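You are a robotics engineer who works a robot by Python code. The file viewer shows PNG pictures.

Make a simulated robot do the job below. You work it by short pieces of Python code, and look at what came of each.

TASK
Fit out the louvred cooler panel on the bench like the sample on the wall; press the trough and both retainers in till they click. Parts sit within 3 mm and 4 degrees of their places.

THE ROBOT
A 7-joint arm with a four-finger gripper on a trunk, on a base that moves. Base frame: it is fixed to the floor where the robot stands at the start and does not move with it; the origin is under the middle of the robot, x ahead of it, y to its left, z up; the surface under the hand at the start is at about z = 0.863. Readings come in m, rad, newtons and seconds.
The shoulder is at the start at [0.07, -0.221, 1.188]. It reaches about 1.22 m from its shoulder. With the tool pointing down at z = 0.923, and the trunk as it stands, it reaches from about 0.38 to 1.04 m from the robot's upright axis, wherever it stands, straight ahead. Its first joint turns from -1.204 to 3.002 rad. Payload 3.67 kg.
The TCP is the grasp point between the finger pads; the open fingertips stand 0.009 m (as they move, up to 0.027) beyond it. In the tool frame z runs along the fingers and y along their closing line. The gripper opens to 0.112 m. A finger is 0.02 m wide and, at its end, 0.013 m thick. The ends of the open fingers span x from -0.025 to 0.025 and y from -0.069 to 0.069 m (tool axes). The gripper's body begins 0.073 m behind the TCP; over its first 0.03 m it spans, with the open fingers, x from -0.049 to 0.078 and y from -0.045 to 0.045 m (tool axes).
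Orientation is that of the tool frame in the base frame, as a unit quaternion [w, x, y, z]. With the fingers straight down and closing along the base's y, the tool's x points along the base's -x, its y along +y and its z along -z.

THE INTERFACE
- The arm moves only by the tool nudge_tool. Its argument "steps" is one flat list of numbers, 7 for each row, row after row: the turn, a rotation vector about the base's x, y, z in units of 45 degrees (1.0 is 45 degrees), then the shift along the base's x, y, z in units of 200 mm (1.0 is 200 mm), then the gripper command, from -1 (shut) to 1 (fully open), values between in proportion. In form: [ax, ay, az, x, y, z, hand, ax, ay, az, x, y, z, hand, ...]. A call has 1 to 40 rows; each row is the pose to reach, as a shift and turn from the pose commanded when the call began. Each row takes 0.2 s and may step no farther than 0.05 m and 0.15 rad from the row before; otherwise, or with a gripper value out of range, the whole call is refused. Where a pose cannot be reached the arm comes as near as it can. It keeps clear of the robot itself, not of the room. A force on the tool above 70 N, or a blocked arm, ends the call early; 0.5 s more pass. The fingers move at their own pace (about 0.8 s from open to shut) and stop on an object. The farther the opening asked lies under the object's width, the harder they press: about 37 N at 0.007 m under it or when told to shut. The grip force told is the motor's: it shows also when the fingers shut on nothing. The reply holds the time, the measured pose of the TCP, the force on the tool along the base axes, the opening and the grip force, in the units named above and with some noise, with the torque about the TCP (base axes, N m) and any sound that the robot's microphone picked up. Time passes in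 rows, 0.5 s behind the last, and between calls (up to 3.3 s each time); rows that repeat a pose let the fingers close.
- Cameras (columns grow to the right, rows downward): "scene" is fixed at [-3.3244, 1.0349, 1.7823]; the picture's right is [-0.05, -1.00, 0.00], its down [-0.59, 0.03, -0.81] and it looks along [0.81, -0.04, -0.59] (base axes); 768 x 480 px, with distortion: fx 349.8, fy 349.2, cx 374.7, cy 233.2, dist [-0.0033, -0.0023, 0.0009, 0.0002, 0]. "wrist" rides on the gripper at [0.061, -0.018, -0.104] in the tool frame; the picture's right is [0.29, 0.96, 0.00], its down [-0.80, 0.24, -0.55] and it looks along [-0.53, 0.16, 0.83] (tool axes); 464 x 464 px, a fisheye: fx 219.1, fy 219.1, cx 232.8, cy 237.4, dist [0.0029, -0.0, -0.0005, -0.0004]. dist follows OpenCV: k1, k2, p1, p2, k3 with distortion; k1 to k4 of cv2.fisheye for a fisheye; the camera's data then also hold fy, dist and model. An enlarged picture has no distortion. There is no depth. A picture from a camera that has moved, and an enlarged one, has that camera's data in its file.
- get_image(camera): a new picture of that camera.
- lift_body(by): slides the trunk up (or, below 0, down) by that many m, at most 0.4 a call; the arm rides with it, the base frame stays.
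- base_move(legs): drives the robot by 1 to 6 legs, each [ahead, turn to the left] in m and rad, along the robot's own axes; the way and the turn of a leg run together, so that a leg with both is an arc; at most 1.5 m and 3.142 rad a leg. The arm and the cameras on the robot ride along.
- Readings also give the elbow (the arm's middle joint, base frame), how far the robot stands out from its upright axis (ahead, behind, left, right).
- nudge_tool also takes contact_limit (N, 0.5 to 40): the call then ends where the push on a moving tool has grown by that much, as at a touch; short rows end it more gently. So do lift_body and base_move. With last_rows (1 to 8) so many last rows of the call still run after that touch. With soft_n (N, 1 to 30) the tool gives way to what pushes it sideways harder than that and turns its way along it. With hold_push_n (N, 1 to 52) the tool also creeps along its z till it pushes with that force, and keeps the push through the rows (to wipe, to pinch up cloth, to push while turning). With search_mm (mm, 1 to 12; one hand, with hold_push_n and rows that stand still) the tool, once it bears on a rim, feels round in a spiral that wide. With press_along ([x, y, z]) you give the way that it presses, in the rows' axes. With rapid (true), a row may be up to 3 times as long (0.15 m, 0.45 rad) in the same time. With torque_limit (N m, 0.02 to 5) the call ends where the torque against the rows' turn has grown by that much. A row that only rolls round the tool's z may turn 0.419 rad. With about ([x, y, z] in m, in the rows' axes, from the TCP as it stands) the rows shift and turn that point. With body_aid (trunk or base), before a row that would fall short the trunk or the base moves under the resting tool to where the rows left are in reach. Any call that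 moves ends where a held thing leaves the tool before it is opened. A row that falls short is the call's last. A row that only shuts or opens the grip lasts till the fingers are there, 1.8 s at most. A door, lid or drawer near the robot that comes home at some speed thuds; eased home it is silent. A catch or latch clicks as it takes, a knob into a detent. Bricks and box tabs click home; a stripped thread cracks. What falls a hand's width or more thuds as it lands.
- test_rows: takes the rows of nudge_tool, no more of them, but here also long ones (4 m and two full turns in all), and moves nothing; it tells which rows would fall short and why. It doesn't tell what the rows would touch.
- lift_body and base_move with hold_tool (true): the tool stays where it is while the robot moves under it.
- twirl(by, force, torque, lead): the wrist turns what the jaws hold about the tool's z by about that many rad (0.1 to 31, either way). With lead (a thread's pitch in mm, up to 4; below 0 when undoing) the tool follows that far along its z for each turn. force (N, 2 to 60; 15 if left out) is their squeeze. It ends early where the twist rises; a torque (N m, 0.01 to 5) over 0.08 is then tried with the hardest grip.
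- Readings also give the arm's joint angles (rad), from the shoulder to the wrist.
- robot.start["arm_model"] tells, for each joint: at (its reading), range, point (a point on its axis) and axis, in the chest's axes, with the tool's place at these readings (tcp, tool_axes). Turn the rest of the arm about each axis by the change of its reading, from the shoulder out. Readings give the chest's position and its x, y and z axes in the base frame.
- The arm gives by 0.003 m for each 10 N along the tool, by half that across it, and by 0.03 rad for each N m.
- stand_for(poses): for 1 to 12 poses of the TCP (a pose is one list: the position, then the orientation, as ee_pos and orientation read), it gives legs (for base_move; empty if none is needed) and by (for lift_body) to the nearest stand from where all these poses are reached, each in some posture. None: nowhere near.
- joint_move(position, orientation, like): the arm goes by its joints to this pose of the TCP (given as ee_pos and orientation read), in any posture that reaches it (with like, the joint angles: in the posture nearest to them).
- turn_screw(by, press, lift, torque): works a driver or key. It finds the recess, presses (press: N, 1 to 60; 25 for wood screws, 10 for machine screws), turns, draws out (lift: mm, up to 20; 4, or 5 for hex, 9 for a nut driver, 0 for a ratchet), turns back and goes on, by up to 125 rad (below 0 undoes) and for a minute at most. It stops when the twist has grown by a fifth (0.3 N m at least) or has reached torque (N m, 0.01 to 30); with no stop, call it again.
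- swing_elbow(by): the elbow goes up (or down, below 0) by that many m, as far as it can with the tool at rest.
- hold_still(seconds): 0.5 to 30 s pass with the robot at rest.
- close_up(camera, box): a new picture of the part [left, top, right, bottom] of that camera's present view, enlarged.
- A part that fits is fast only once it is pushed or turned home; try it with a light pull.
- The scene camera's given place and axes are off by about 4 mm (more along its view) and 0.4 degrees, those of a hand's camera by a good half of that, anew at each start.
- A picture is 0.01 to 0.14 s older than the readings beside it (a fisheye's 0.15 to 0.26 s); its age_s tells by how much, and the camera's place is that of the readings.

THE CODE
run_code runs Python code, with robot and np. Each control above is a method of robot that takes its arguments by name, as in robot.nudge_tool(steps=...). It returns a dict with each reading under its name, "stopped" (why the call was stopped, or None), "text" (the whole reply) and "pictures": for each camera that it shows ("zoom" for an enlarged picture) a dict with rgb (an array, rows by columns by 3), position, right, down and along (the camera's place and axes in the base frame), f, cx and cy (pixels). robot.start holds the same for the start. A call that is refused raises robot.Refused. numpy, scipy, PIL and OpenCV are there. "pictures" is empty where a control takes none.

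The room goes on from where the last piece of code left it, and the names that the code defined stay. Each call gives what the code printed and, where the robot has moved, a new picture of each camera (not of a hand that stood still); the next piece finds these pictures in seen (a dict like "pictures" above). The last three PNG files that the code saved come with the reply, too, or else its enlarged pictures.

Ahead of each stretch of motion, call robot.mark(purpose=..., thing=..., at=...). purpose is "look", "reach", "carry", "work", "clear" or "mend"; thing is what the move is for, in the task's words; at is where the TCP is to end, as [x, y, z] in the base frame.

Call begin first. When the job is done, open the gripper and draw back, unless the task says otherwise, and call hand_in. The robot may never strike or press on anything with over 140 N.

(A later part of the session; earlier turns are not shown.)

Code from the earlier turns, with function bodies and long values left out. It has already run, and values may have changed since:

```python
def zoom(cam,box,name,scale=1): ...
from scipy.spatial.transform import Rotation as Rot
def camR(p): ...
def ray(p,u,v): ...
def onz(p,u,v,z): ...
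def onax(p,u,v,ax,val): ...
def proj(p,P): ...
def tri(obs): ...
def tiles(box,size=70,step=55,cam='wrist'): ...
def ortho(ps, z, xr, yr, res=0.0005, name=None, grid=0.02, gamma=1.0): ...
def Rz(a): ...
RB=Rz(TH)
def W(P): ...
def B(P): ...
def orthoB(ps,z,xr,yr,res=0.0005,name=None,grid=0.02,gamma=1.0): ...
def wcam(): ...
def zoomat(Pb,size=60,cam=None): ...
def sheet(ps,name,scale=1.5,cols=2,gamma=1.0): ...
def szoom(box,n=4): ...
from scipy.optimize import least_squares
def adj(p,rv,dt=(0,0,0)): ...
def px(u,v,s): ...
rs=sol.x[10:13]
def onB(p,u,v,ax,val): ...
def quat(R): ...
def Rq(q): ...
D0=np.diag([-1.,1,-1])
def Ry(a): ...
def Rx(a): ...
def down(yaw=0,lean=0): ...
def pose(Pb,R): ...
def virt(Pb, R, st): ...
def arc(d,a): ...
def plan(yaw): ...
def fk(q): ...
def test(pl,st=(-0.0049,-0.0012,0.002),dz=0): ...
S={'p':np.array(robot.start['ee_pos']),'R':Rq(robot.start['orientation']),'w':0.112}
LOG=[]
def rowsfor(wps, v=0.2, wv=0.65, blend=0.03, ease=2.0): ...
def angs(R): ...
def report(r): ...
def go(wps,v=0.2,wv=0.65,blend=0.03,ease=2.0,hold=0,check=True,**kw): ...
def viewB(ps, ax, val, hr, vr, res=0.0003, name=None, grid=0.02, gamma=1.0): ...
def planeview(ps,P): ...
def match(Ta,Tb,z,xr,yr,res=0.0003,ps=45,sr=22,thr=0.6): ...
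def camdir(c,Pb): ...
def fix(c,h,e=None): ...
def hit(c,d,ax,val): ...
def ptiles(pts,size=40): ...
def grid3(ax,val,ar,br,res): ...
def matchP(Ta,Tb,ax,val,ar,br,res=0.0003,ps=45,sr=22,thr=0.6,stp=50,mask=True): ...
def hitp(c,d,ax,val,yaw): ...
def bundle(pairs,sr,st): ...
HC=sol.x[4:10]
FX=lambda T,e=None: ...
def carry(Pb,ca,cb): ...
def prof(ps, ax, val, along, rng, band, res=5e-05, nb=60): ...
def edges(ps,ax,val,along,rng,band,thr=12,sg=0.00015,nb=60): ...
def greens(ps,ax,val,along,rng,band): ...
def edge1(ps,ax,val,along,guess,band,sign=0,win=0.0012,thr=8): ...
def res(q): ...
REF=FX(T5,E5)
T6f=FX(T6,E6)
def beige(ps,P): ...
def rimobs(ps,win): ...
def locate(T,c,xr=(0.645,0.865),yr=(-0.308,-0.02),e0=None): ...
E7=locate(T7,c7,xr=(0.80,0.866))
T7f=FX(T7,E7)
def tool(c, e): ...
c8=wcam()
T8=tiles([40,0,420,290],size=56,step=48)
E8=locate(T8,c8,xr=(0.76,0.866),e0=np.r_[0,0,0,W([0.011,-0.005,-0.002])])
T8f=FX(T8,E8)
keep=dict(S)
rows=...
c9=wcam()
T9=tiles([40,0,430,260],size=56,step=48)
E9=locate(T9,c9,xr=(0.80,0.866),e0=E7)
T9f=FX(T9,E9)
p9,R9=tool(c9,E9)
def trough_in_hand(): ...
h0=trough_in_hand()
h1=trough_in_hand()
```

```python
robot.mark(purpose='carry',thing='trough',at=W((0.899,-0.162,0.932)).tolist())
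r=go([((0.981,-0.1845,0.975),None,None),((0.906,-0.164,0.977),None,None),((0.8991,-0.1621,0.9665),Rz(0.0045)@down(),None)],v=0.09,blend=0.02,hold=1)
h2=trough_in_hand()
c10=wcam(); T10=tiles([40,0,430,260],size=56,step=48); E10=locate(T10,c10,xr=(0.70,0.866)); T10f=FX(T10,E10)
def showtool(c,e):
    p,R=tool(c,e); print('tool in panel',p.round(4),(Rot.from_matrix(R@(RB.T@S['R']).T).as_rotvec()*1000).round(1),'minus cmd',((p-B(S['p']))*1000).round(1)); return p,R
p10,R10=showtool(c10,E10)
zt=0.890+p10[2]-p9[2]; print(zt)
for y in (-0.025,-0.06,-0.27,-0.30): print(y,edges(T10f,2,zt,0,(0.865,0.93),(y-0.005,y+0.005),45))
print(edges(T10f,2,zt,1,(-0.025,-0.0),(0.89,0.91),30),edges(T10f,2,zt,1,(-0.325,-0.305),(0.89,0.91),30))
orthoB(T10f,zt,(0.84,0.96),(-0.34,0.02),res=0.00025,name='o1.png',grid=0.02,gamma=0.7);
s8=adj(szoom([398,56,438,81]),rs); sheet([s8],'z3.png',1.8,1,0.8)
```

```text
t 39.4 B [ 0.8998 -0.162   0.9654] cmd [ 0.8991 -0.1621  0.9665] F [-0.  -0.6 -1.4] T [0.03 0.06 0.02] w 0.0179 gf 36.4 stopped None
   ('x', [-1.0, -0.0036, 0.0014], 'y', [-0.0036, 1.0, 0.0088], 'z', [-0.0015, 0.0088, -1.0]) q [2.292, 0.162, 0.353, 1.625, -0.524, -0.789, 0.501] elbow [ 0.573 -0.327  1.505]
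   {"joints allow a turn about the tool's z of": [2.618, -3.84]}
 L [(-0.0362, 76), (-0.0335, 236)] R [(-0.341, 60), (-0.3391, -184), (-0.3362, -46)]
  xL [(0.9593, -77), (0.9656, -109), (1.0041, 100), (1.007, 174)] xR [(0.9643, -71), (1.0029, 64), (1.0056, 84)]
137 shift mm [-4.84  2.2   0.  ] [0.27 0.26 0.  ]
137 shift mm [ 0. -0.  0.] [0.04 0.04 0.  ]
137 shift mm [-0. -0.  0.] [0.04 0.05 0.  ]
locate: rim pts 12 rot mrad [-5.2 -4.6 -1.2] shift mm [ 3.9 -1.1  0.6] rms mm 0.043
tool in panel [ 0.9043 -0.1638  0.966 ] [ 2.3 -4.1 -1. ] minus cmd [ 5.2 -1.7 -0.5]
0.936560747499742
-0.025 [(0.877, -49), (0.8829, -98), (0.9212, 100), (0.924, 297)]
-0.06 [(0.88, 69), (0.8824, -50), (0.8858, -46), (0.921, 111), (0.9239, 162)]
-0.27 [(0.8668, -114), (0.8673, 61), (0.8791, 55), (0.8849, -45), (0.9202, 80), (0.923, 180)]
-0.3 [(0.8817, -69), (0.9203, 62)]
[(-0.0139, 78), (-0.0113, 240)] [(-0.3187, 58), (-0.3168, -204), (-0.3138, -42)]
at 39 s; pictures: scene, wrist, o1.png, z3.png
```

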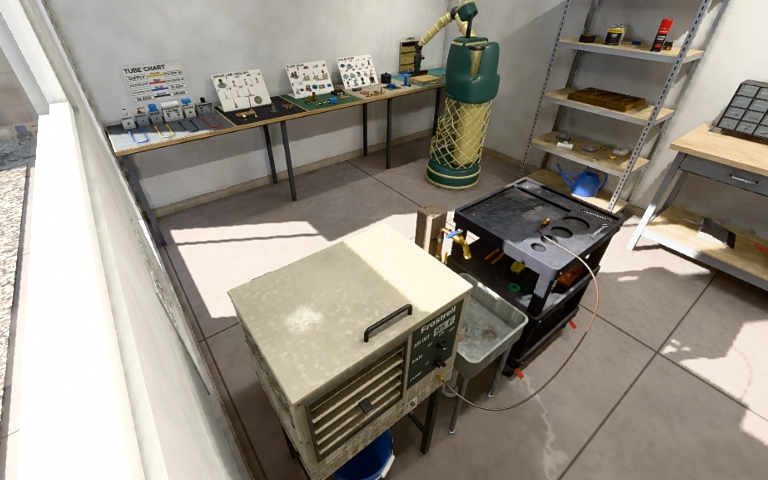

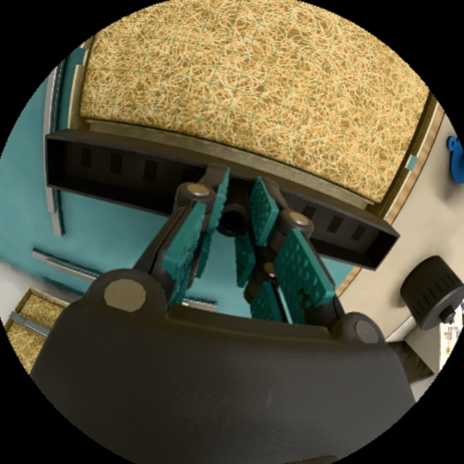

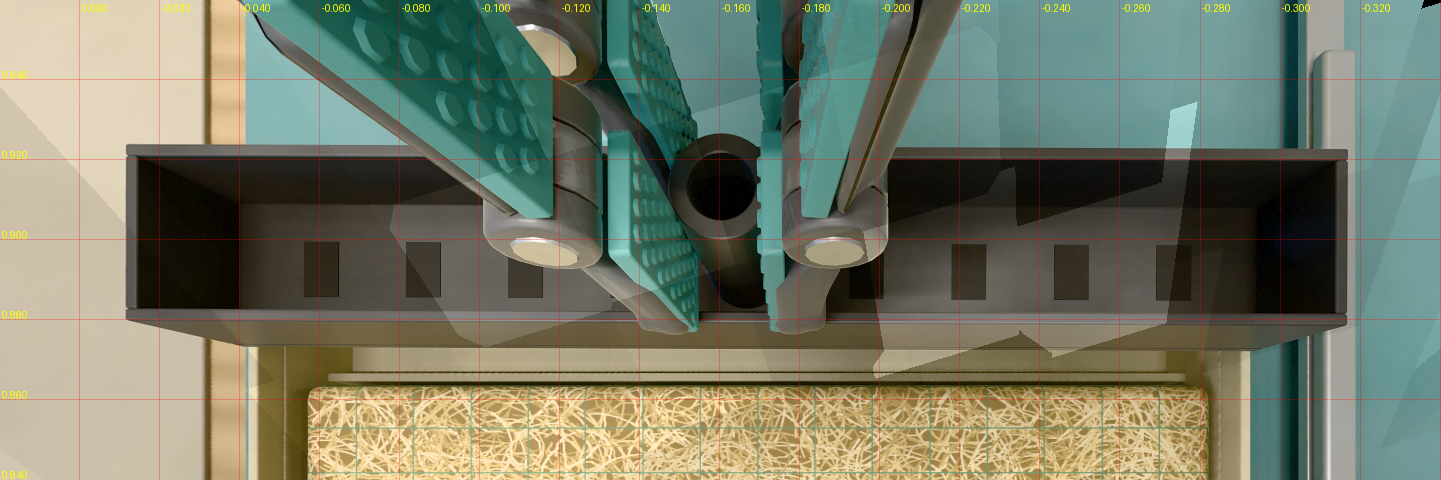

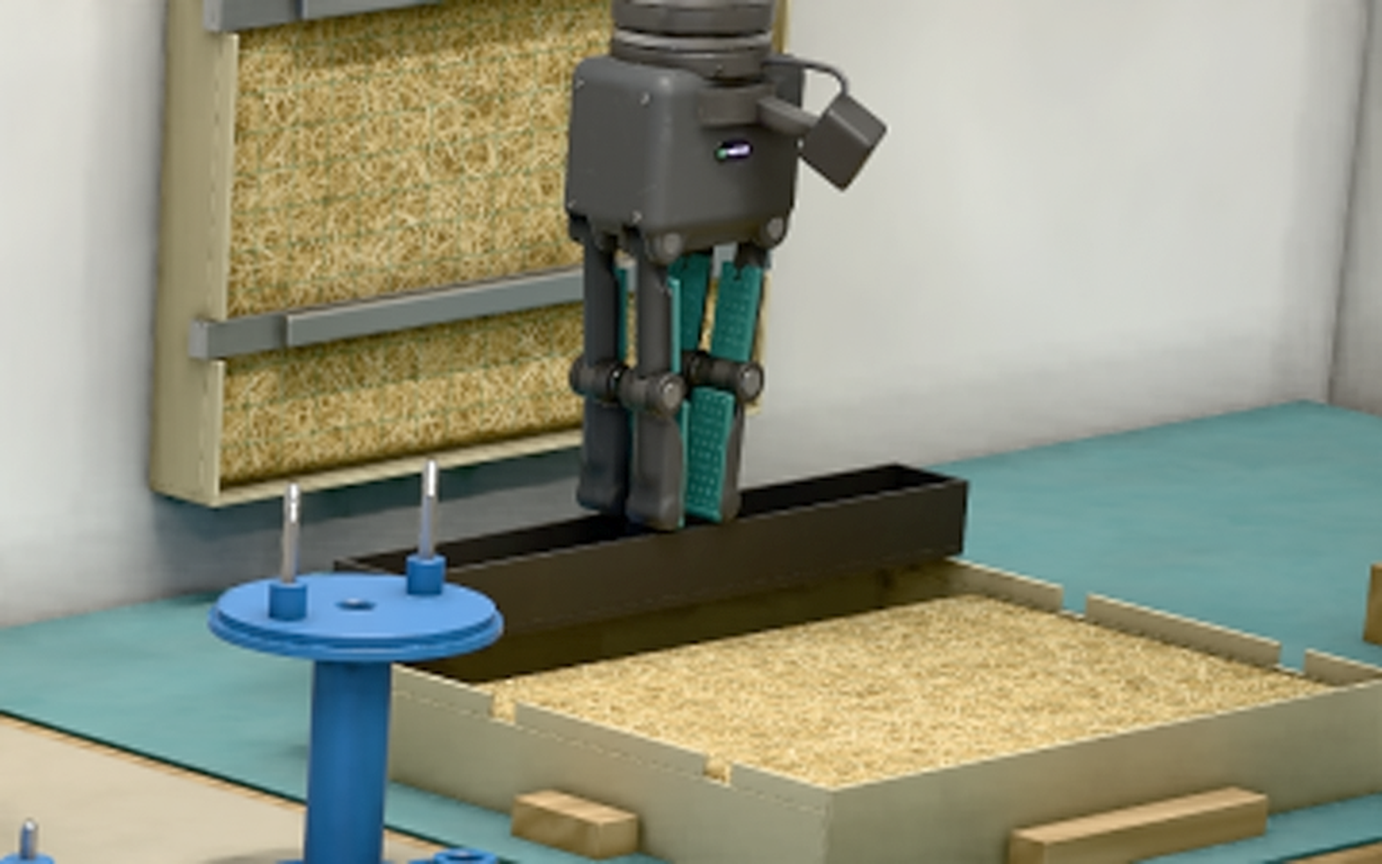

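```python
r=go([((0.8981,-0.1616,0.962),Rz(0.0088)@down(),None),((0.8987,-0.1616,0.940),None,None),((0.8987,-0.1616,0.9315),None,None)],v=0.025,blend=0.002,ease=0,contact_limit=4)
h2=trough_in_hand()
def look(xr=(0.645,0.866),box=[40,0,430,260],e0=None):
    c=wcam(); T=tiles(box,size=56,step=48); e=locate(T,c,xr=xr,e0=np.r_[0,0,0,W([0.003,-0.001,-0.001])] if e0 is None else e0); p,R=showtool(c,e)
    return dict(c=c,e=e,T=FX(T,e),p=p,R=R,cf=fix(c,HC,e))
V=look((0.72,0.866))
zt=0.8907+V['p'][2]-p9[2]; print(zt)
for y in (-0.025,-0.06,-0.27,-0.30): print(y,edges(V['T'],2,zt,0,(0.872,0.93),(y-0.005,y+0.005),45))
print(edges(V['T'],2,zt,1,(-0.02,-0.0),(0.89,0.91),30),edges(V['T'],2,zt,1,(-0.325,-0.305),(0.89,0.91),30))
orthoB(V['T'],zt,(0.84,0.96),(-0.34,0.02),res=0.00025,name='o1.png',grid=0.02,gamma=0.7);
```

```text
t 40.7 B [ 0.8983 -0.16    0.9565] cmd [ 0.8983 -0.16    0.9565] F [-0.8  0.7  0.2] T [0. 0. 0.] w 0.0179 gf 37.1 stopped stopped in row 4: the force on the tool changed by as much as was asked; the commanded pose now lies on the row's line, as far along as the tool got
   ('x', [-0.9999, -0.0137, -0.0024], 'y', [-0.0137, 0.9999, 0.0076], 'z', [0.0023, 0.0077, -1.0]) q [2.281, 0.161, 0.349, 1.63, -0.525, -0.77, 0.496] elbow [ 0.573 -0.323  1.499]
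   {"joints allow a turn about the tool's z of": [2.618, -3.84], 'stopped in row 4': "the force on the tool changed by as much as was asked; the commanded pose now lies on the row's line, as far along as the tool got"}
 L [(-0.0286, 71), (-0.0257, 219)] R [(-0.3461, 41), (-0.3453, -50), (-0.3439, -79), (-0.3414, -50), (-0.3401, 132), (-0.3395, -99), (-0.337, -96), (-0.3336, 48), (-0.3309, -45)]
  xL [(0.9582, -66), (0.9641, 62), (0.967, -103), (1.0069, 99), (1.0099, 110)] xR [(0.9631, -68), (1.0003, 61), (1.003, 90)]
120 shift mm [-0.05  1.01  0.  ] [0.2  0.36 0.  ]
120 shift mm [ 0. -0.  0.] [0.03 0.04 0.  ]
120 shift mm [ 0. -0.  0.] [0.03 0.04 0.  ]
locate: rim pts 9 rot mrad [ 2.3 -2.9 -0.7] shift mm [ 2.3 -2.4 -1.6] rms mm 0.036
tool in panel [ 0.9016 -0.1625  0.9547] [ 4.2 -2.8 -2.4] minus cmd [ 3.2 -2.5 -1.8]
0.9259884958230303
-0.025 [(0.8734, -49), (0.8778, 55), (0.8807, -106), (0.9206, 108), (0.9236, 170)]
-0.06 [(0.8775, 76), (0.88, -51), (0.9199, 119), (0.9228, 157)]
-0.27 [(0.8815, -51), (0.9153, 85), (0.918, 164)]
-0.3 [(0.8782, -71), (0.9148, 57), (0.9173, 102)]
[(-0.0037, 73), (-0.0008, 227)] [(-0.3199, 40), (-0.3178, -60), (-0.3153, -51), (-0.314, 160), (-0.3135, -125), (-0.3111, -105), (-0.3077, 54), (-0.3053, -39)]
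at 41 s; pictures: scene, wrist, o1.png
```

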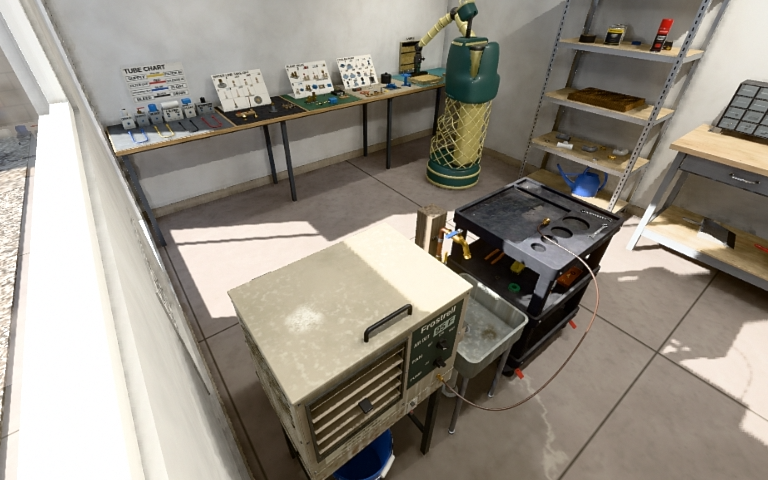

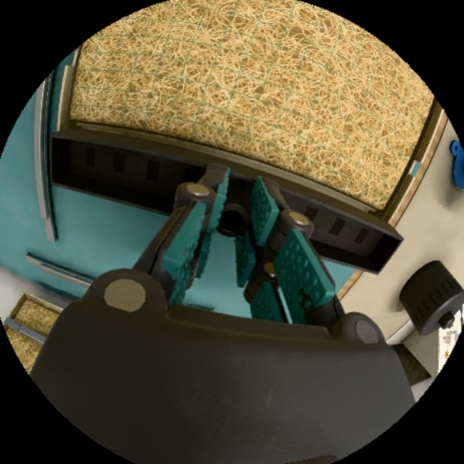

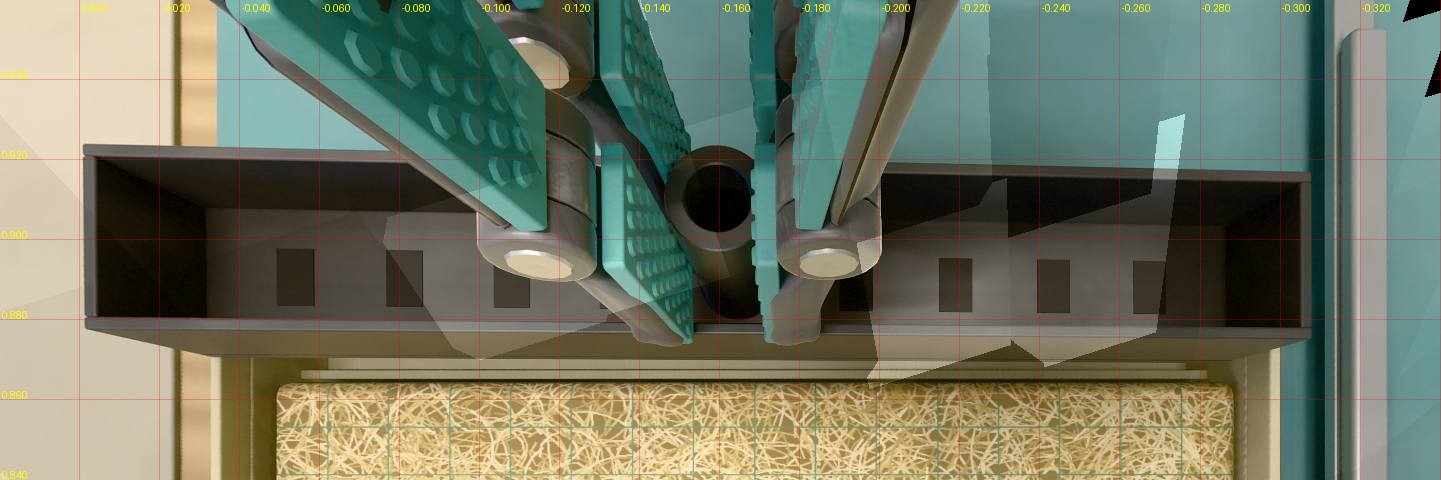

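```python
TL,TWd,THt=0.3051,0.0440,0.0270
def fit_trough(V,x0,wins=(0.002,0.001,0.0006)):
    x=np.array(x0,float); cf=V['cf']; T=V['T']
    # model edges: point, direction axis, polarity along the other axis
    ed=[([TWd/2,y,0],1,1) for y in(0.143,0.125,0.105,0.085,-0.06,-0.08,-0.10,-0.12,-0.14)]+[([TWd/2-0.0029,y,0],1,1) for y in(0.14,0.12,0.10,-0.07,-0.10,-0.13)]
    ed+=[([-TWd/2+0.0027,y,0],1,-1) for y in(0.143,0.135,0.127,-0.135,-0.143)]
    ed+=[([xx,TL/2,0],0,1) for xx in(-0.012,0,0.012)]+[([xx,TL/2-0.0027,0],0,1) for xx in(-0.012,0,0.012)]+[([xx,-TL/2+0.0028,0],0,-1) for xx in(-0.012,0,0.012)]
    for win in wins:
        R=Rot.from_rotvec(x[3:]).as_matrix(); ob=[]
        for p,ax,sg in ed:
            P=x[:3]+R@p; k=1-ax
            e=edge1(T,2,P[2],k,P[k],(P[ax]-0.004,P[ax]+0.004),sg,win,20)
            if e is not None: Q=P.copy();Q[k]=e; ob.append((p,ax,Q))
        o=B(cf['position'])
        def f(x):
            R=Rot.from_rotvec(x[3:]).as_matrix(); r=[]
            for p,ax,Q in ob:
                n=np.cross(Q-o,R[:,ax]); n/=np.linalg.norm(n); r.append(n@(x[:3]+R@p-o)/1e-4)
            return np.r_[r,x[4]/0.02]
        so=least_squares(f,x,x_scale=1e-3,loss='soft_l1'); x=so.x
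    R=Rot.from_rotvec(x[3:]).as_matrix()
    print('trough top centre',x[:3].round(4),'rot mrad',(x[3:]*1000).round(1),len(ob),'rms',np.sqrt(np.mean(so.fun**2)).round(2)/10)
    for nm,p in(('left far',[TWd/2,TL/2,-THt]),('left near',[-TWd/2,TL/2,-THt]),('right far',[TWd/2,-TL/2,-THt]),('right near',[-TWd/2,-TL/2,-THt])): print('  bottom',nm,(x[:3]+R@p).round(4))
    return x
V10=dict(T=T10f,cf=fix(c10,HC,E10))
x10=fit_trough(V10,[0.9015,-0.164,0.9366,0,0,-0.004])
x11=fit_trough(V,[0.898,-0.162,0.926,0.045,0,-0.016])
s8=adj(szoom([398,58,438,83]),rs); sheet([s8],'z3.png',1.8,1,0.7)
```

```text
trough top centre [ 0.9015 -0.1638  0.9367] rot mrad [-0.9  4.2 -4.5] 28 rms 0.05500000000000001
  bottom left far [ 0.9241 -0.0114  0.9094]
  bottom left near [ 0.8801 -0.0112  0.9096]
  bottom right far [ 0.9227 -0.3165  0.9097]
  bottom right near [ 0.8787 -0.3163  0.9099]
trough top centre [ 0.8974 -0.1637  0.9254] rot mrad [54.5 -2.1 -3.3] 21 rms 0.121
  bottom left far [ 0.92   -0.01    0.9068]
  bottom left near [ 0.876  -0.0099  0.9067]
  bottom right far [ 0.919  -0.3146  0.8902]
  bottom right near [ 0.875  -0.3145  0.8901]
at 41 s; pictures: z3.png
```

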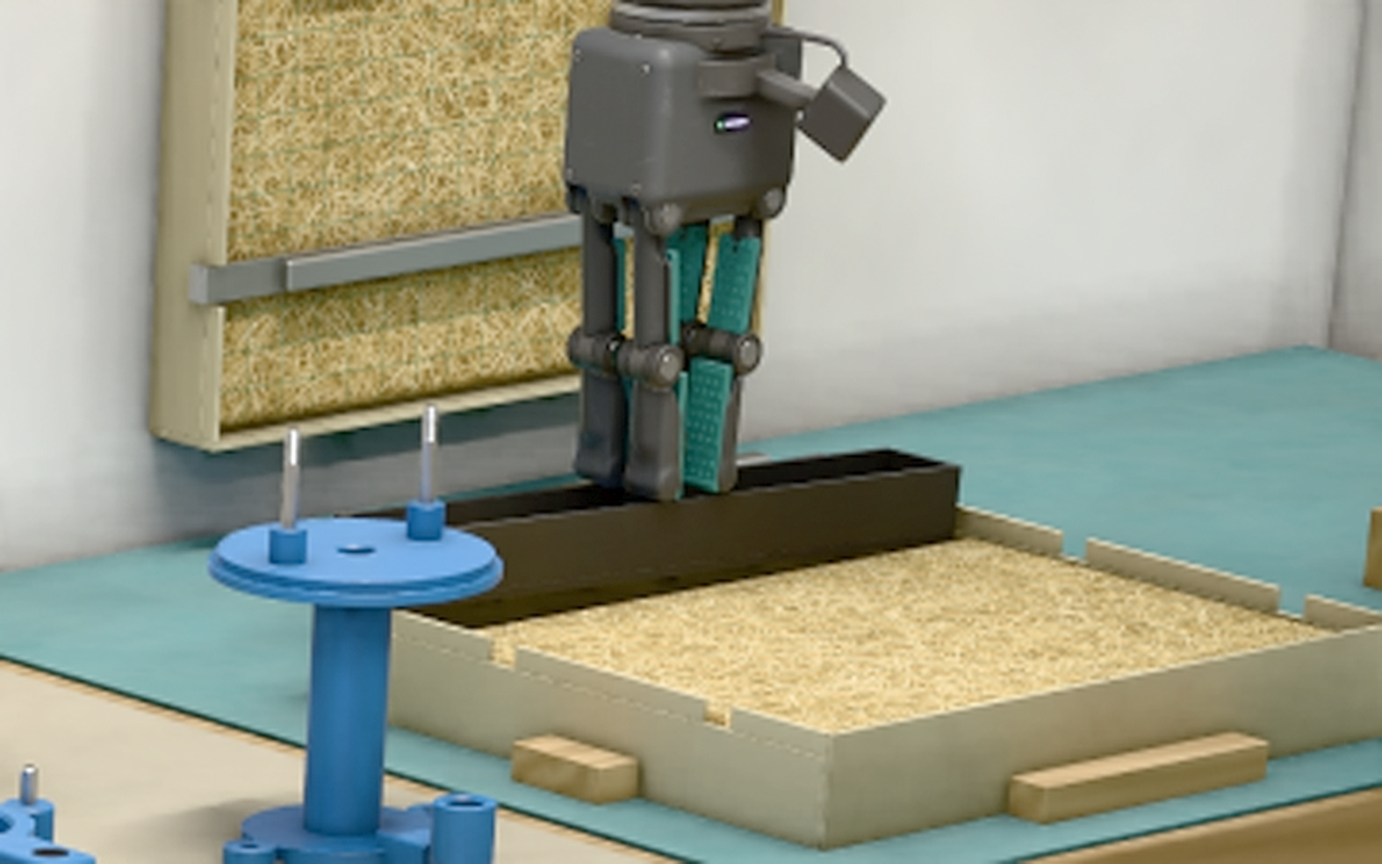

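```python
x11=fit_trough(V,[0.8985,-0.1617,0.9256,0.042,0,0.004],wins=(0.0012,0.0008,0.0006))
print(LOG[-1]['text'])
```

```text
trough top centre [ 0.8988 -0.1619  0.9256] rot mrad [43.7  2.7  4.5] 29 rms 0.04
  bottom left far [ 0.9201 -0.0082  0.9053]
  bottom left near [ 0.8761 -0.0084  0.9054]
  bottom right far [ 0.9214 -0.313   0.8919]
  bottom right near [ 0.8774 -0.3132  0.8921]
time_s: 40.7
ee_pos: [0.8303, 0.3784, 0.9565]
orientation: [0.0, -0.304, 0.953, 0.004]
force: [-1.1, 0.1, 0.2]
torque: [0.0, 0.0, 0.0]
gripper_width: 0.0179
grasp_force: 37.1
joint angles: [2.281, 0.161, 0.349, 1.63, -0.525, -0.77, 0.496]
elbow: [0.6548, 0.0597, 1.4986]
joints allow a turn about the tool's z of: [2.618, -3.84]
trunk travel left (down, up): [-0.636, 0.204]
robot x, y, heading: [0.0919, 0.0334, 0.595]
stands out: [0.874, 0.28, 0.3, 0.371]
chest position: [0.0936, 0.0293, 1.1883]
chest axes: [[0.825, 0.5651, -0.0003], [-0.5651, 0.825, -0.0001], [0.0001, 0.0003, 1.0]]
stopped in row 4: the force on the tool changed by as much as was asked; the commanded pose now lies on the row's line, as far along as the tool got
at 41 s; pictures: none, as the robot has not moved
```

```python
S['R']=Rz(0.0088)@down(); S['p']=W((0.8983,-0.1616,0.9555))
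def rotB(v): return Rot.from_rotvec(W(v)).as_matrix()
Rt=rotB([-0.043,-0.002,-0.0045])@S['R']
r=go([((0.9000,-0.1646,0.9555),None,None),((0.9000,-0.1646,0.9545),None,None),((0.9000,-0.1621,0.942),Rt,None)],v=0.012,blend=0,ease=0,contact_limit=4)
V=look((0.72,0.866))
x12=fit_trough(V,[0.9005,-0.1635,0.9256+V['p'][2]-0.9547,0,0,0],wins=(0.0014,0.0008,0.0006))
orthoB(V['T'],x12[2],(0.84,0.96),(-0.34,0.02),res=0.00025,name='o1.png',grid=0.02,gamma=0.7);
```

```text
t 42.6 B [ 0.9009 -0.1614  0.9433] cmd [ 0.9    -0.1621  0.942 ] F [-0.5  0.1 -1. ] T [ 0.02 -0.03 -0.01] w 0.0179 gf 37.2 stopped None
   ('x', [-1.0, -0.0074, -0.0037], 'y', [-0.0073, 0.9994, -0.0347], 'z', [0.004, -0.0347, -0.9994]) q [2.269, 0.122, 0.326, 1.621, -0.536, -0.763, 0.517] elbow [ 0.583 -0.303  1.493]
   {"joints allow a turn about the tool's z of": [2.443, -3.84]}
110 shift mm [ 0.61 -0.07  0.  ] [0.37 0.67 0.  ]
110 shift mm [0. 0. 0.] [0.04 0.04 0.  ]
110 shift mm [0. 0. 0.] [0.04 0.04 0.  ]
locate: rim pts 9 rot mrad [2.7 2.  0.1] shift mm [ 3.1 -1.6  0.1] rms mm 0.041
tool in panel [ 0.904  -0.1627  0.9442] [10.3 -2.2  5.7] minus cmd [ 4.  -0.6  2.2]
trough top centre [ 0.9013 -0.1637  0.9151] rot mrad [-5.4  6.4  2.3] 29 rms 0.059
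  bottom left far [ 0.9227 -0.0112  0.8871]
  bottom left near [ 0.8787 -0.0113  0.8874]
  bottom right far [ 0.9235 -0.3163  0.8887]
  bottom right near [ 0.8795 -0.3164  0.889 ]
at 43 s; pictures: scene, wrist, o1.png
```

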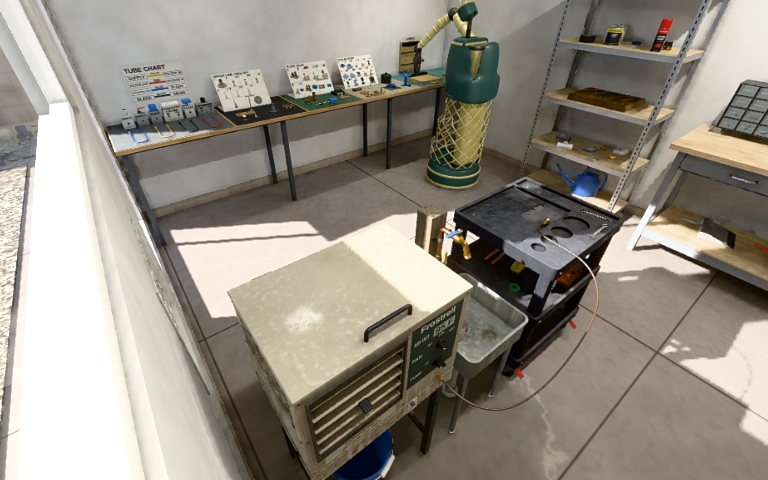

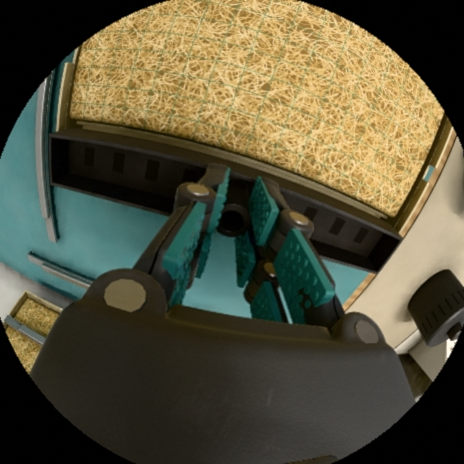

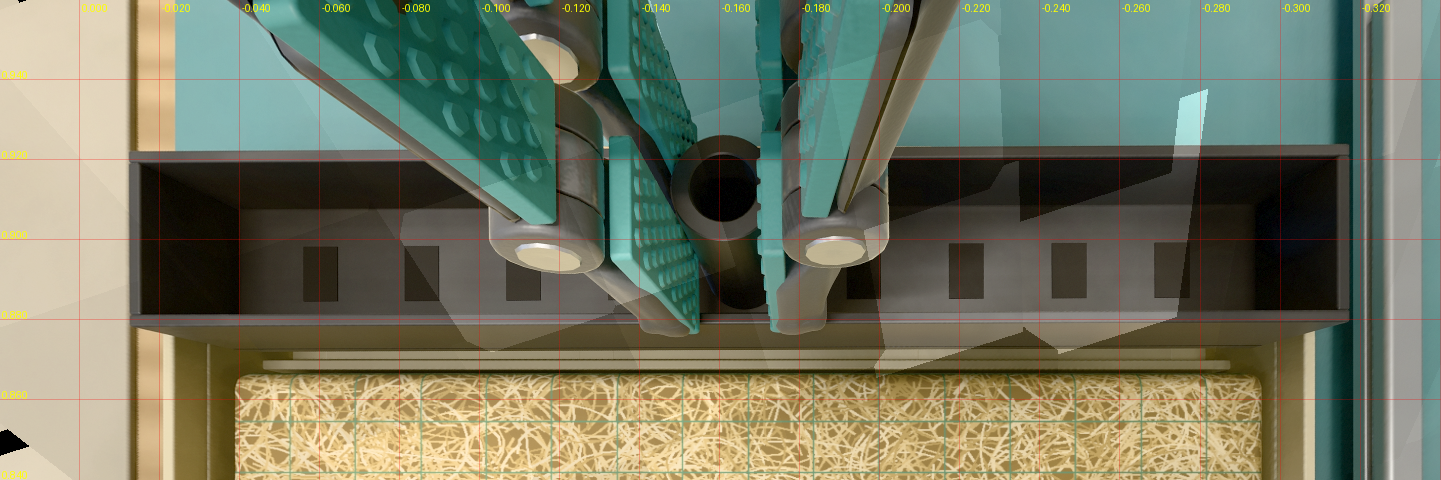

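```python
r=go([((0.9000,-0.1619,0.9295),None,None)],v=0.015,blend=0,ease=0,contact_limit=4)
V=look((0.74,0.866))
x13=fit_trough(V,[0.901,-0.1635,0.9151+V['p'][2]-0.9442,0,0,0],wins=(0.0014,0.0008,0.0006))
orthoB(V['T'],x13[2],(0.84,0.96),(-0.34,0.02),res=0.00025,name='o1.png',grid=0.02,gamma=0.7);
```

```text
t 44.3 B [ 0.8997 -0.1617  0.9333] cmd [ 0.8997 -0.1617  0.9333] F [ 0.3  0.9 -0.9] T [-0.02 -0.01  0.01] w 0.0179 gf 37.3 stopped stopped in row 5: the force on the tool changed by as much as was asked; the commanded pose now lies on the row's line, as far along as the tool got
   ('x', [-0.9999, -0.0119, -0.0036], 'y', [-0.0117, 0.9993, -0.0347], 'z', [0.0041, -0.0347, -0.9994]) q [2.257, 0.119, 0.321, 1.62, -0.536, -0.747, 0.517] elbow [ 0.586 -0.303  1.487]
   {"joints allow a turn about the tool's z of": [2.443, -3.84], 'stopped in row 5': "the force on the tool changed by as much as was asked; the commanded pose now lies on the row's line, as far along as the tool got"}
94 shift mm [-0.2  -0.59  0.  ] [0.16 0.31 0.  ]
95 shift mm [ 0. -0.  0.] [0.03 0.04 0.  ]
95 shift mm [-0.01 -0.    0.  ] [0.03 0.04 0.  ]
locate: rim pts 20 rot mrad [-3.3 -1.1  0.2] shift mm [ 2.9  0.3 -1.3] rms mm 0.043
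tool in panel [ 0.9041 -0.1628  0.9311] [-1.4 -3.  -1.9] minus cmd [ 4.4 -1.1 -2.2]
trough top centre [ 0.901  -0.1666  0.9037] rot mrad [ 1.8 -5.6  5.8] 15 rms 0.11599999999999999
  bottom left far [ 0.9222 -0.0139  0.8771]
  bottom left near [ 0.8782 -0.0141  0.8769]
  bottom right far [ 0.924  -0.319   0.8766]
  bottom right near [ 0.88   -0.3192  0.8764]
at 44 s; pictures: scene, wrist, o1.png
```

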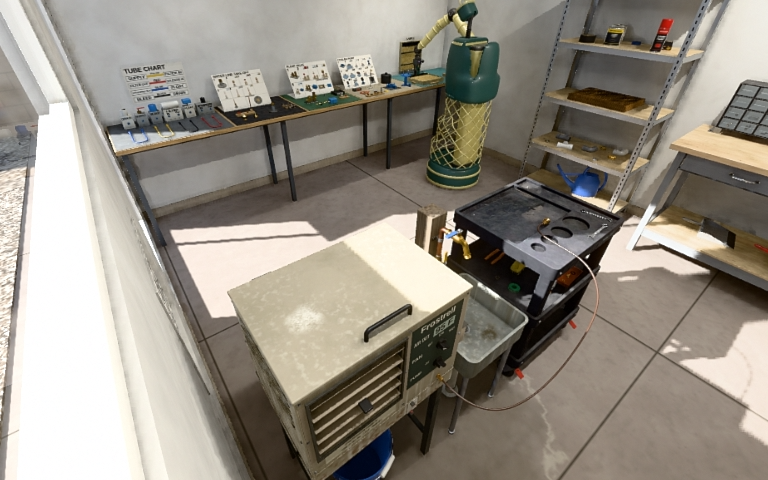

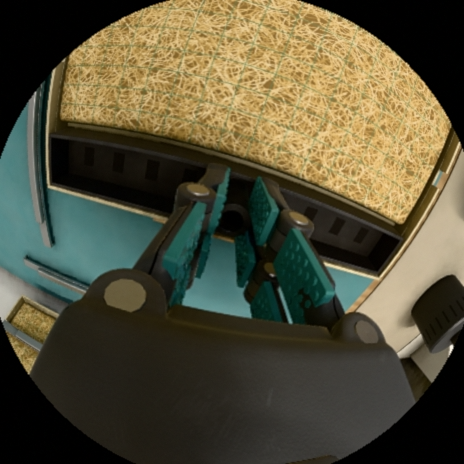

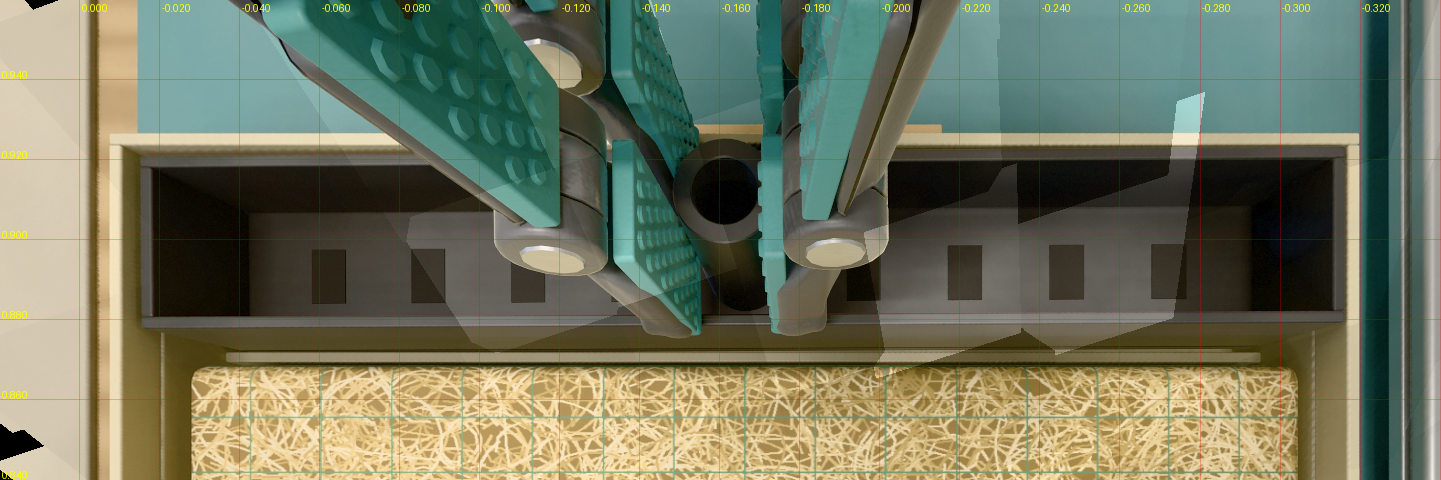

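```python
robot.mark(purpose='work',thing='trough',at=W((0.9,-0.1626,0.934)).tolist())
S['R']=Rt; S['p']=W((0.9000,-0.1620,0.931))
r=go([((0.9000,-0.1620,0.931),None,0.028)],ease=0)
r=go([((0.8998,-0.1626,0.9405),Rz(0.003)@down(),None)],v=0.04,ease=1)
V=look((0.74,0.866))
orthoB(V['T'],0.900,(0.84,0.96),(-0.34,0.02),res=0.00025,name='o1.png',grid=0.02,gamma=0.7);
def trough_h(V,z=0.898):
    o=B(V['cf']['position'])
    print('ends',edges(V['T'],2,z,1,(-0.024,-0.004),(0.89,0.91),30),edges(V['T'],2,z,1,(-0.322,-0.303),(0.89,0.91),25),'cam',o.round(4))
trough_h(V)
```

```text
t 45.5 B [ 0.8996 -0.1617  0.9336] cmd [ 0.9   -0.162  0.931] F [-0.6  0.5  3. ] T [ 0.06 -0.05  0.03] w 0.0282 gf 0.8 stopped None
   ('x', [-0.9999, -0.0119, -0.0036], 'y', [-0.0117, 0.9993, -0.0347], 'z', [0.0041, -0.0347, -0.9994]) q [2.255, 0.119, 0.321, 1.62, -0.536, -0.749, 0.515] elbow [ 0.585 -0.305  1.489]
   {'mean force': [-0.14, -0.2, 0.81], "joints allow a turn about the tool's z of": [2.443, -3.84]}
t 46.5 B [ 0.8997 -0.1631  0.9412] cmd [ 0.8998 -0.1626  0.9405] F [ 0.4 -0.1  0.3] T [-0.    0.05  0.02] w 0.0282 gf 0.0 stopped None
   ('x', [-0.9999, -0.0118, -0.0025], 'y', [-0.0118, 0.9999, 0.0013], 'z', [0.0025, 0.0013, -1.0]) q [2.264, 0.148, 0.335, 1.627, -0.524, -0.749, 0.494] elbow [ 0.583 -0.317  1.491]
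   {"joints allow a turn about the tool's z of": [2.618, -3.84]}
99 shift mm [ 0.97 -0.34  0.  ] [0.16 0.23 0.  ]
100 shift mm [ 0. -0.  0.] [0.04 0.04 0.  ]
100 shift mm [-0.01 -0.    0.  ] [0.04 0.04 0.  ]
locate: rim pts 21 rot mrad [-4.6 -1.7 -0.6] shift mm [ 1.7  0.2 -0.7] rms mm 0.048
tool in panel [ 0.9029 -0.1639  0.9401] [-2.1 -8.5  7.8] minus cmd [ 3.1 -1.3 -0.4]
ends [(-0.0131, 69)] [(-0.3177, -37), (-0.3147, 26), (-0.3139, -40)] cam [ 0.8397 -0.1822  1.0426]
at 47 s; pictures: scene, wrist, o1.png
```

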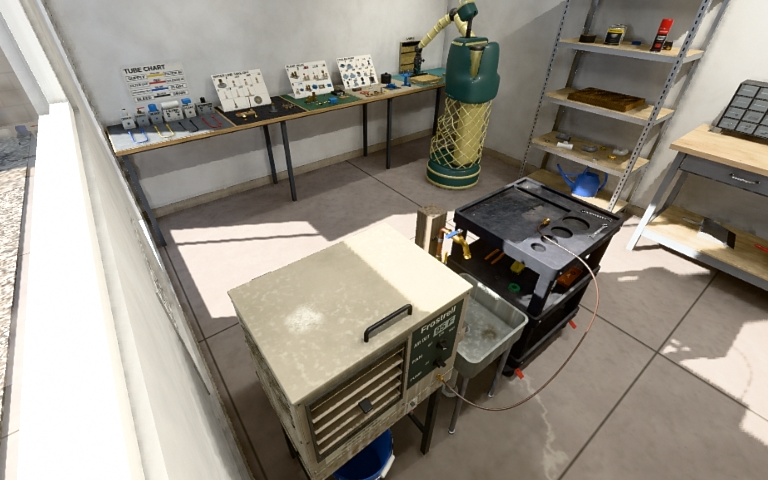

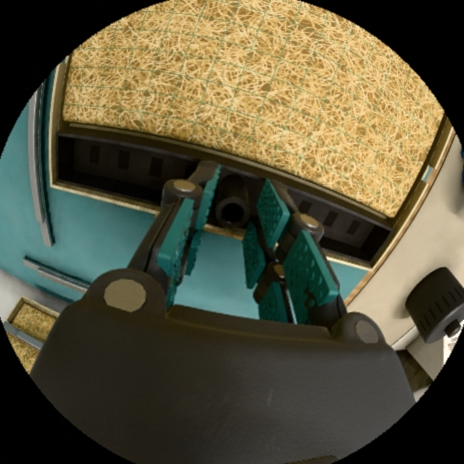

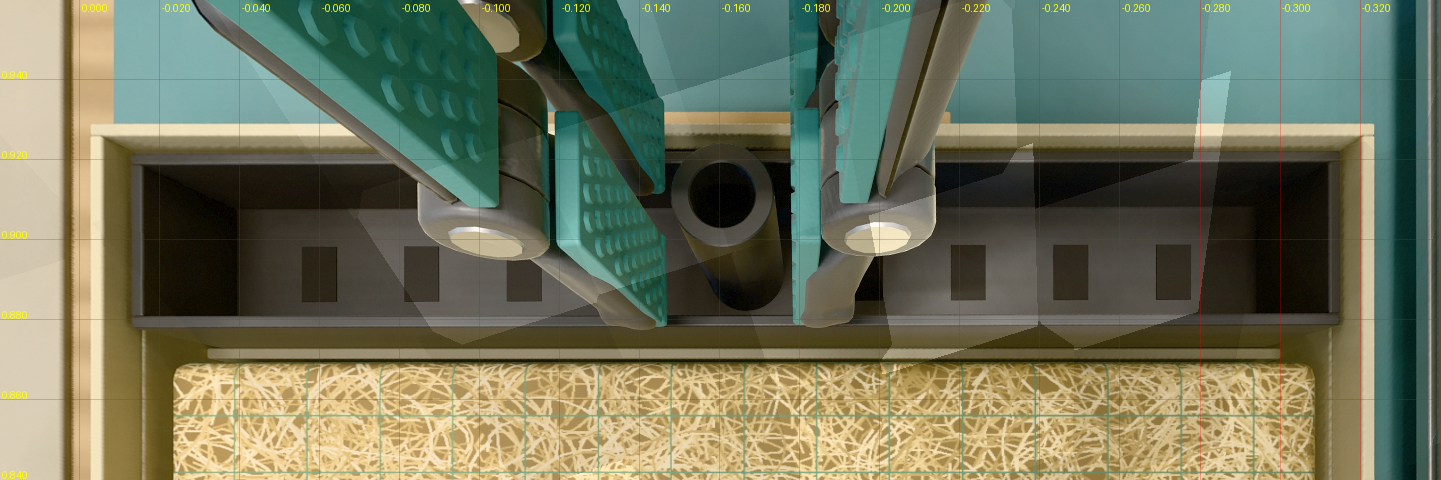

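```python
r=go([((0.8998,-0.1624,0.937),None,0.026),((0.8998,-0.1624,0.937),None,0.0)],v=0.03,blend=0,ease=0,hold=1)
r=go([((0.8998,-0.1624,0.924),None,None)],v=0.01,ease=0,contact_limit=28); print(r['text'])
V=look((0.74,0.866)); trough_h(V)
orthoB(V['T'],0.896,(0.84,0.96),(-0.34,0.02),res=0.00025,name='o1.png',grid=0.02,gamma=0.7);
```

```text
t 47.4 B [ 0.9001 -0.1633  0.9387] cmd [ 0.8998 -0.1624  0.937 ] F [ 0.9  2.  -0.1] T [0.01 0.04 0.  ] w 0.018 gf 36.9 stopped None
   ('x', [-0.9999, -0.0118, -0.0012], 'y', [-0.0118, 0.9999, 0.0038], 'z', [0.0012, 0.0038, -1.0]) q [2.26, 0.147, 0.335, 1.625, -0.524, -0.745, 0.496] elbow [ 0.582 -0.314  1.49 ]
   {'mean force': [-1.25, 2.37, -0.14], "joints allow a turn about the tool's z of": [2.618, -3.84], 'heard': 'snap'}
t 49.0 B [ 0.9    -0.1632  0.9386] cmd [ 0.8998 -0.1624  0.924 ] F [-2.6 -1.7 26.6] T [-0.03  0.06  0.02] w 0.018 gf 37.3 stopped None
   ('x', [-0.9999, -0.0074, -0.0088], 'y', [-0.0074, 1.0, 0.0014], 'z', [0.0088, 0.0015, -1.0]) q [2.257, 0.143, 0.332, 1.621, -0.524, -0.742, 0.494] elbow [ 0.587 -0.316  1.488]
   {"joints allow a turn about the tool's z of": [2.618, -3.84]}
time_s: 49.0
ee_pos: [0.8335, 0.3767, 0.9386]
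orientation: [0.004, -0.301, 0.954, 0.002]
force: [-1.2, -2.9, 26.6]
torque: [-0.06, 0.03, 0.02]
gripper_width: 0.018
grasp_force: 37.3
joint angles: [2.257, 0.143, 0.332, 1.621, -0.524, -0.742, 0.494]
elbow: [0.6631, 0.0732, 1.4884]
joints allow a turn about the tool's z of: [2.618, -3.84]
trunk travel left (down, up): [-0.636, 0.204]
robot x, y, heading: [0.0918, 0.0334, 0.595]
stands out: [0.874, 0.28, 0.3, 0.362]
chest position: [0.0925, 0.0289, 1.1873]
chest axes: [[0.8252, 0.5648, 0.0019], [-0.5648, 0.8252, 0.0], [-0.0015, -0.0011, 1.0]]
97 shift mm [0.39 0.18 0.  ] [0.1  0.14 0.  ]
97 shift mm [-0. -0.  0.] [0.03 0.04 0.  ]
97 shift mm [-0.01 -0.    0.  ] [0.03 0.04 0.  ]
locate: rim pts 21 rot mrad [-3.   0.9 -0.4] shift mm [ 2.7 -0.6 -1. ] rms mm 0.045
tool in panel [ 0.9035 -0.1632  0.9365] [-0.8 -9.   7.1] minus cmd [ 3.7 -0.8 12.5]
ends [(-0.0142, 66)] [(-0.3165, -45), (-0.3134, 26), (-0.3125, -43)] cam [ 0.8403 -0.1816  1.0389]
at 49 s; pictures: scene, wrist, o1.png
```

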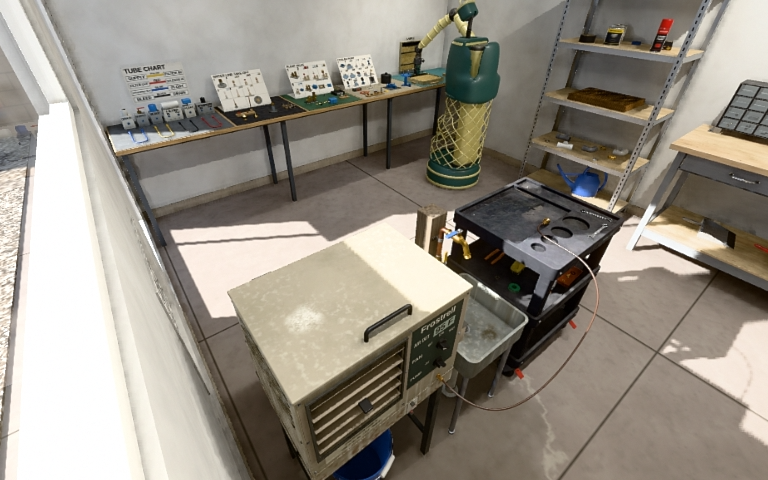

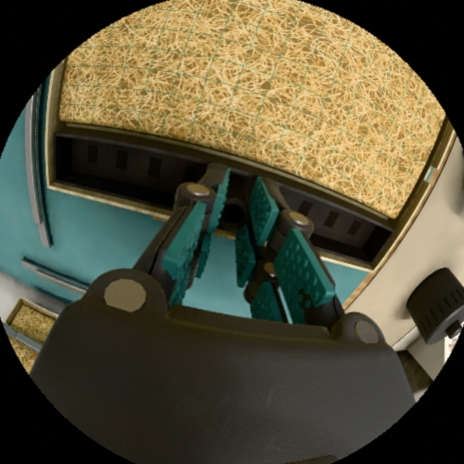

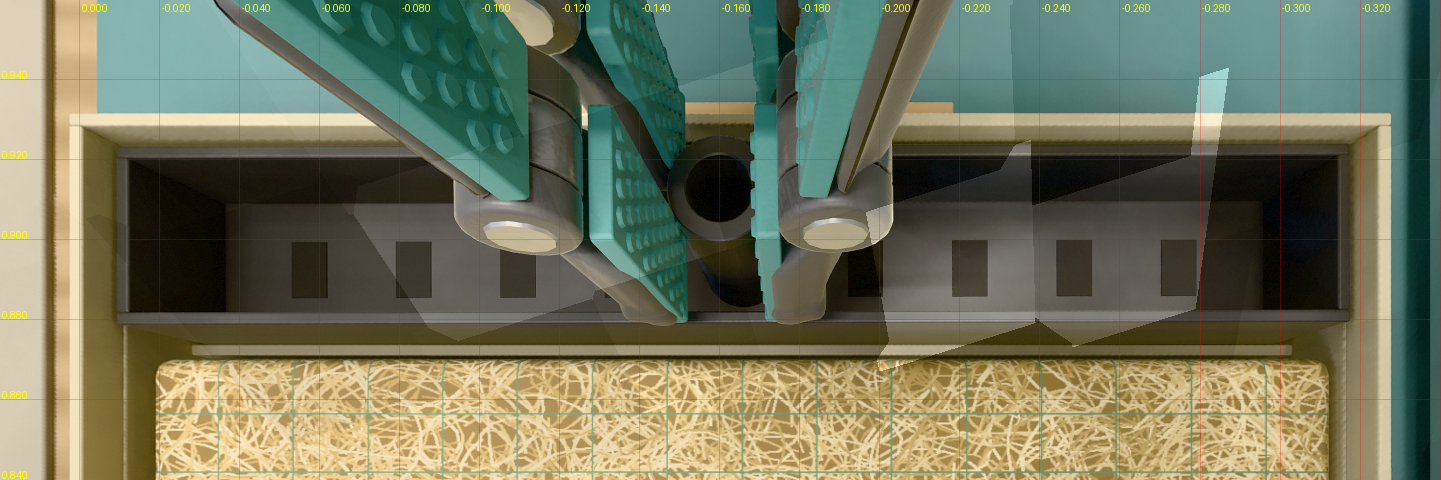

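```python
r=go([((0.8998,-0.1624,0.940),None,None)],v=0.03,ease=1,hold=2)
V=look((0.74,0.866)); trough_h(V)
Vtr=V
# retainers on the bench, from the located pictures
for nm,T in(('5',REF),('6',T6f),('8',T8f),('9',T9f),('10',T10f),('now',V['T'])):
    o=B(T[0]['position']); print(nm,o.round(4))
    print('  A y',edges(T,2,0.875,1,(-0.392,-0.355),(0.93,0.95),25))
    print('  A y end',edges(T,2,0.875,1,(-0.392,-0.355),(1.01,1.02),25))
    print('  A x',edges(T,2,0.875,0,(0.705,0.77),(-0.376,-0.373),20),edges(T,2,0.875,0,(0.98,1.045),(-0.376,-0.373),15))
```

```text
t 50.3 B [ 0.9001 -0.1632  0.9386] cmd [ 0.8998 -0.1624  0.94  ] F [ -2.    2.  -10.2] T [-0.04 -0.06  0.  ] w 0.018 gf 36.3 stopped None
   ('x', [-0.9999, -0.0118, -0.0025], 'y', [-0.0118, 0.9999, 0.0013], 'z', [0.0025, 0.0013, -1.0]) q [2.262, 0.143, 0.332, 1.627, -0.518, -0.744, 0.492] elbow [ 0.585 -0.321  1.489]
   {'mean force': [-2.14, 0.53, -8.34], "joints allow a turn about the tool's z of": [2.618, -3.84]}
96 shift mm [-0.66  0.85  0.  ] [0.28 0.81 0.  ]
97 shift mm [-0. -0.  0.] [0.03 0.04 0.  ]
97 shift mm [-0.01 -0.    0.  ] [0.03 0.04 0.  ]
locate: rim pts 21 rot mrad [-2.6 -2.3  1.8] shift mm [ 2.9 -1.1 -2.1] rms mm 0.045
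tool in panel [ 0.9036 -0.1632  0.9365] [-1.1 -7.   7.1] minus cmd [ 3.8 -0.8 -3.5]
ends [(-0.0142, 70), (-0.0136, -31)] [(-0.3165, -43), (-0.3126, -38)] cam [ 0.8406 -0.1816  1.039 ]
5 [ 0.7103 -0.1846  1.1326]
  A y [(-0.3819, 26), (-0.3699, -44), (-0.366, 60), (-0.3653, -73), (-0.3628, -95), (-0.3585, 25)]
  A y end [(-0.3789, 31), (-0.3653, -69), (-0.3628, -91)]
  A x [(0.7139, 108), (0.7539, -128), (0.755, 58)] [(1.0322, 20)]
6 [ 0.7104 -0.1841  1.132 ]
  A y [(-0.3819, 27), (-0.3699, -44), (-0.366, 57), (-0.3653, -71), (-0.3628, -91)]
  A y end [(-0.3789, 31), (-0.3653, -68), (-0.3627, -89), (-0.3576, 35)]
  A x [(0.7139, 100), (0.7539, -107), (0.7551, 51)] [(1.0322, 20)]
8 [ 0.9132 -0.1999  1.0836]
  A y [(-0.3822, 40), (-0.3726, 74), (-0.3717, -78), (-0.3699, -52), (-0.3673, -35), (-0.3657, 170), (-0.3651, -153), (-0.3623, -90)]
  A y end [(-0.3786, 67), (-0.365, -115), (-0.3622, -88), (-0.3576, 28)]
  A x [] [(0.995, -31), (0.996, 64), (1.0336, -53)]
9 [ 0.923  -0.2045  1.0215]
  A y [(-0.3833, 64), (-0.3739, 63), (-0.3729, -72), (-0.3671, -41), (-0.3653, 208), (-0.3647, -145), (-0.3609, -87)]
  A y end [(-0.3791, 37), (-0.3652, -90), (-0.3616, -97)]
  A x [] [(0.9956, -39), (0.9966, 79), (1.0342, -41)]
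10 [ 0.8414 -0.1821  1.0687]
  A y [(-0.3823, 46), (-0.3796, -181), (-0.3752, -31)]
  A y end [(-0.3782, 53), (-0.3646, -85), (-0.3613, -94)]
  A x [] [(0.9965, -25), (0.9972, 31), (1.0327, -23)]
now [ 0.8406 -0.1816  1.039 ]
  A y [(-0.3828, 44), (-0.3705, -41), (-0.3665, -39), (-0.3647, 140), (-0.3639, -83), (-0.3603, -105)]
  A y end [(-0.3844, 40), (-0.3775, 49), (-0.3639, -68), (-0.3602, -105)]
  A x [] [(0.9886, -137), (0.991, 15), (0.9975, 38), (1.0321, -27)]
at 50 s; pictures: scene, wrist, 939_zoom.png, 940_zoom.png, 941_zoom.png
```

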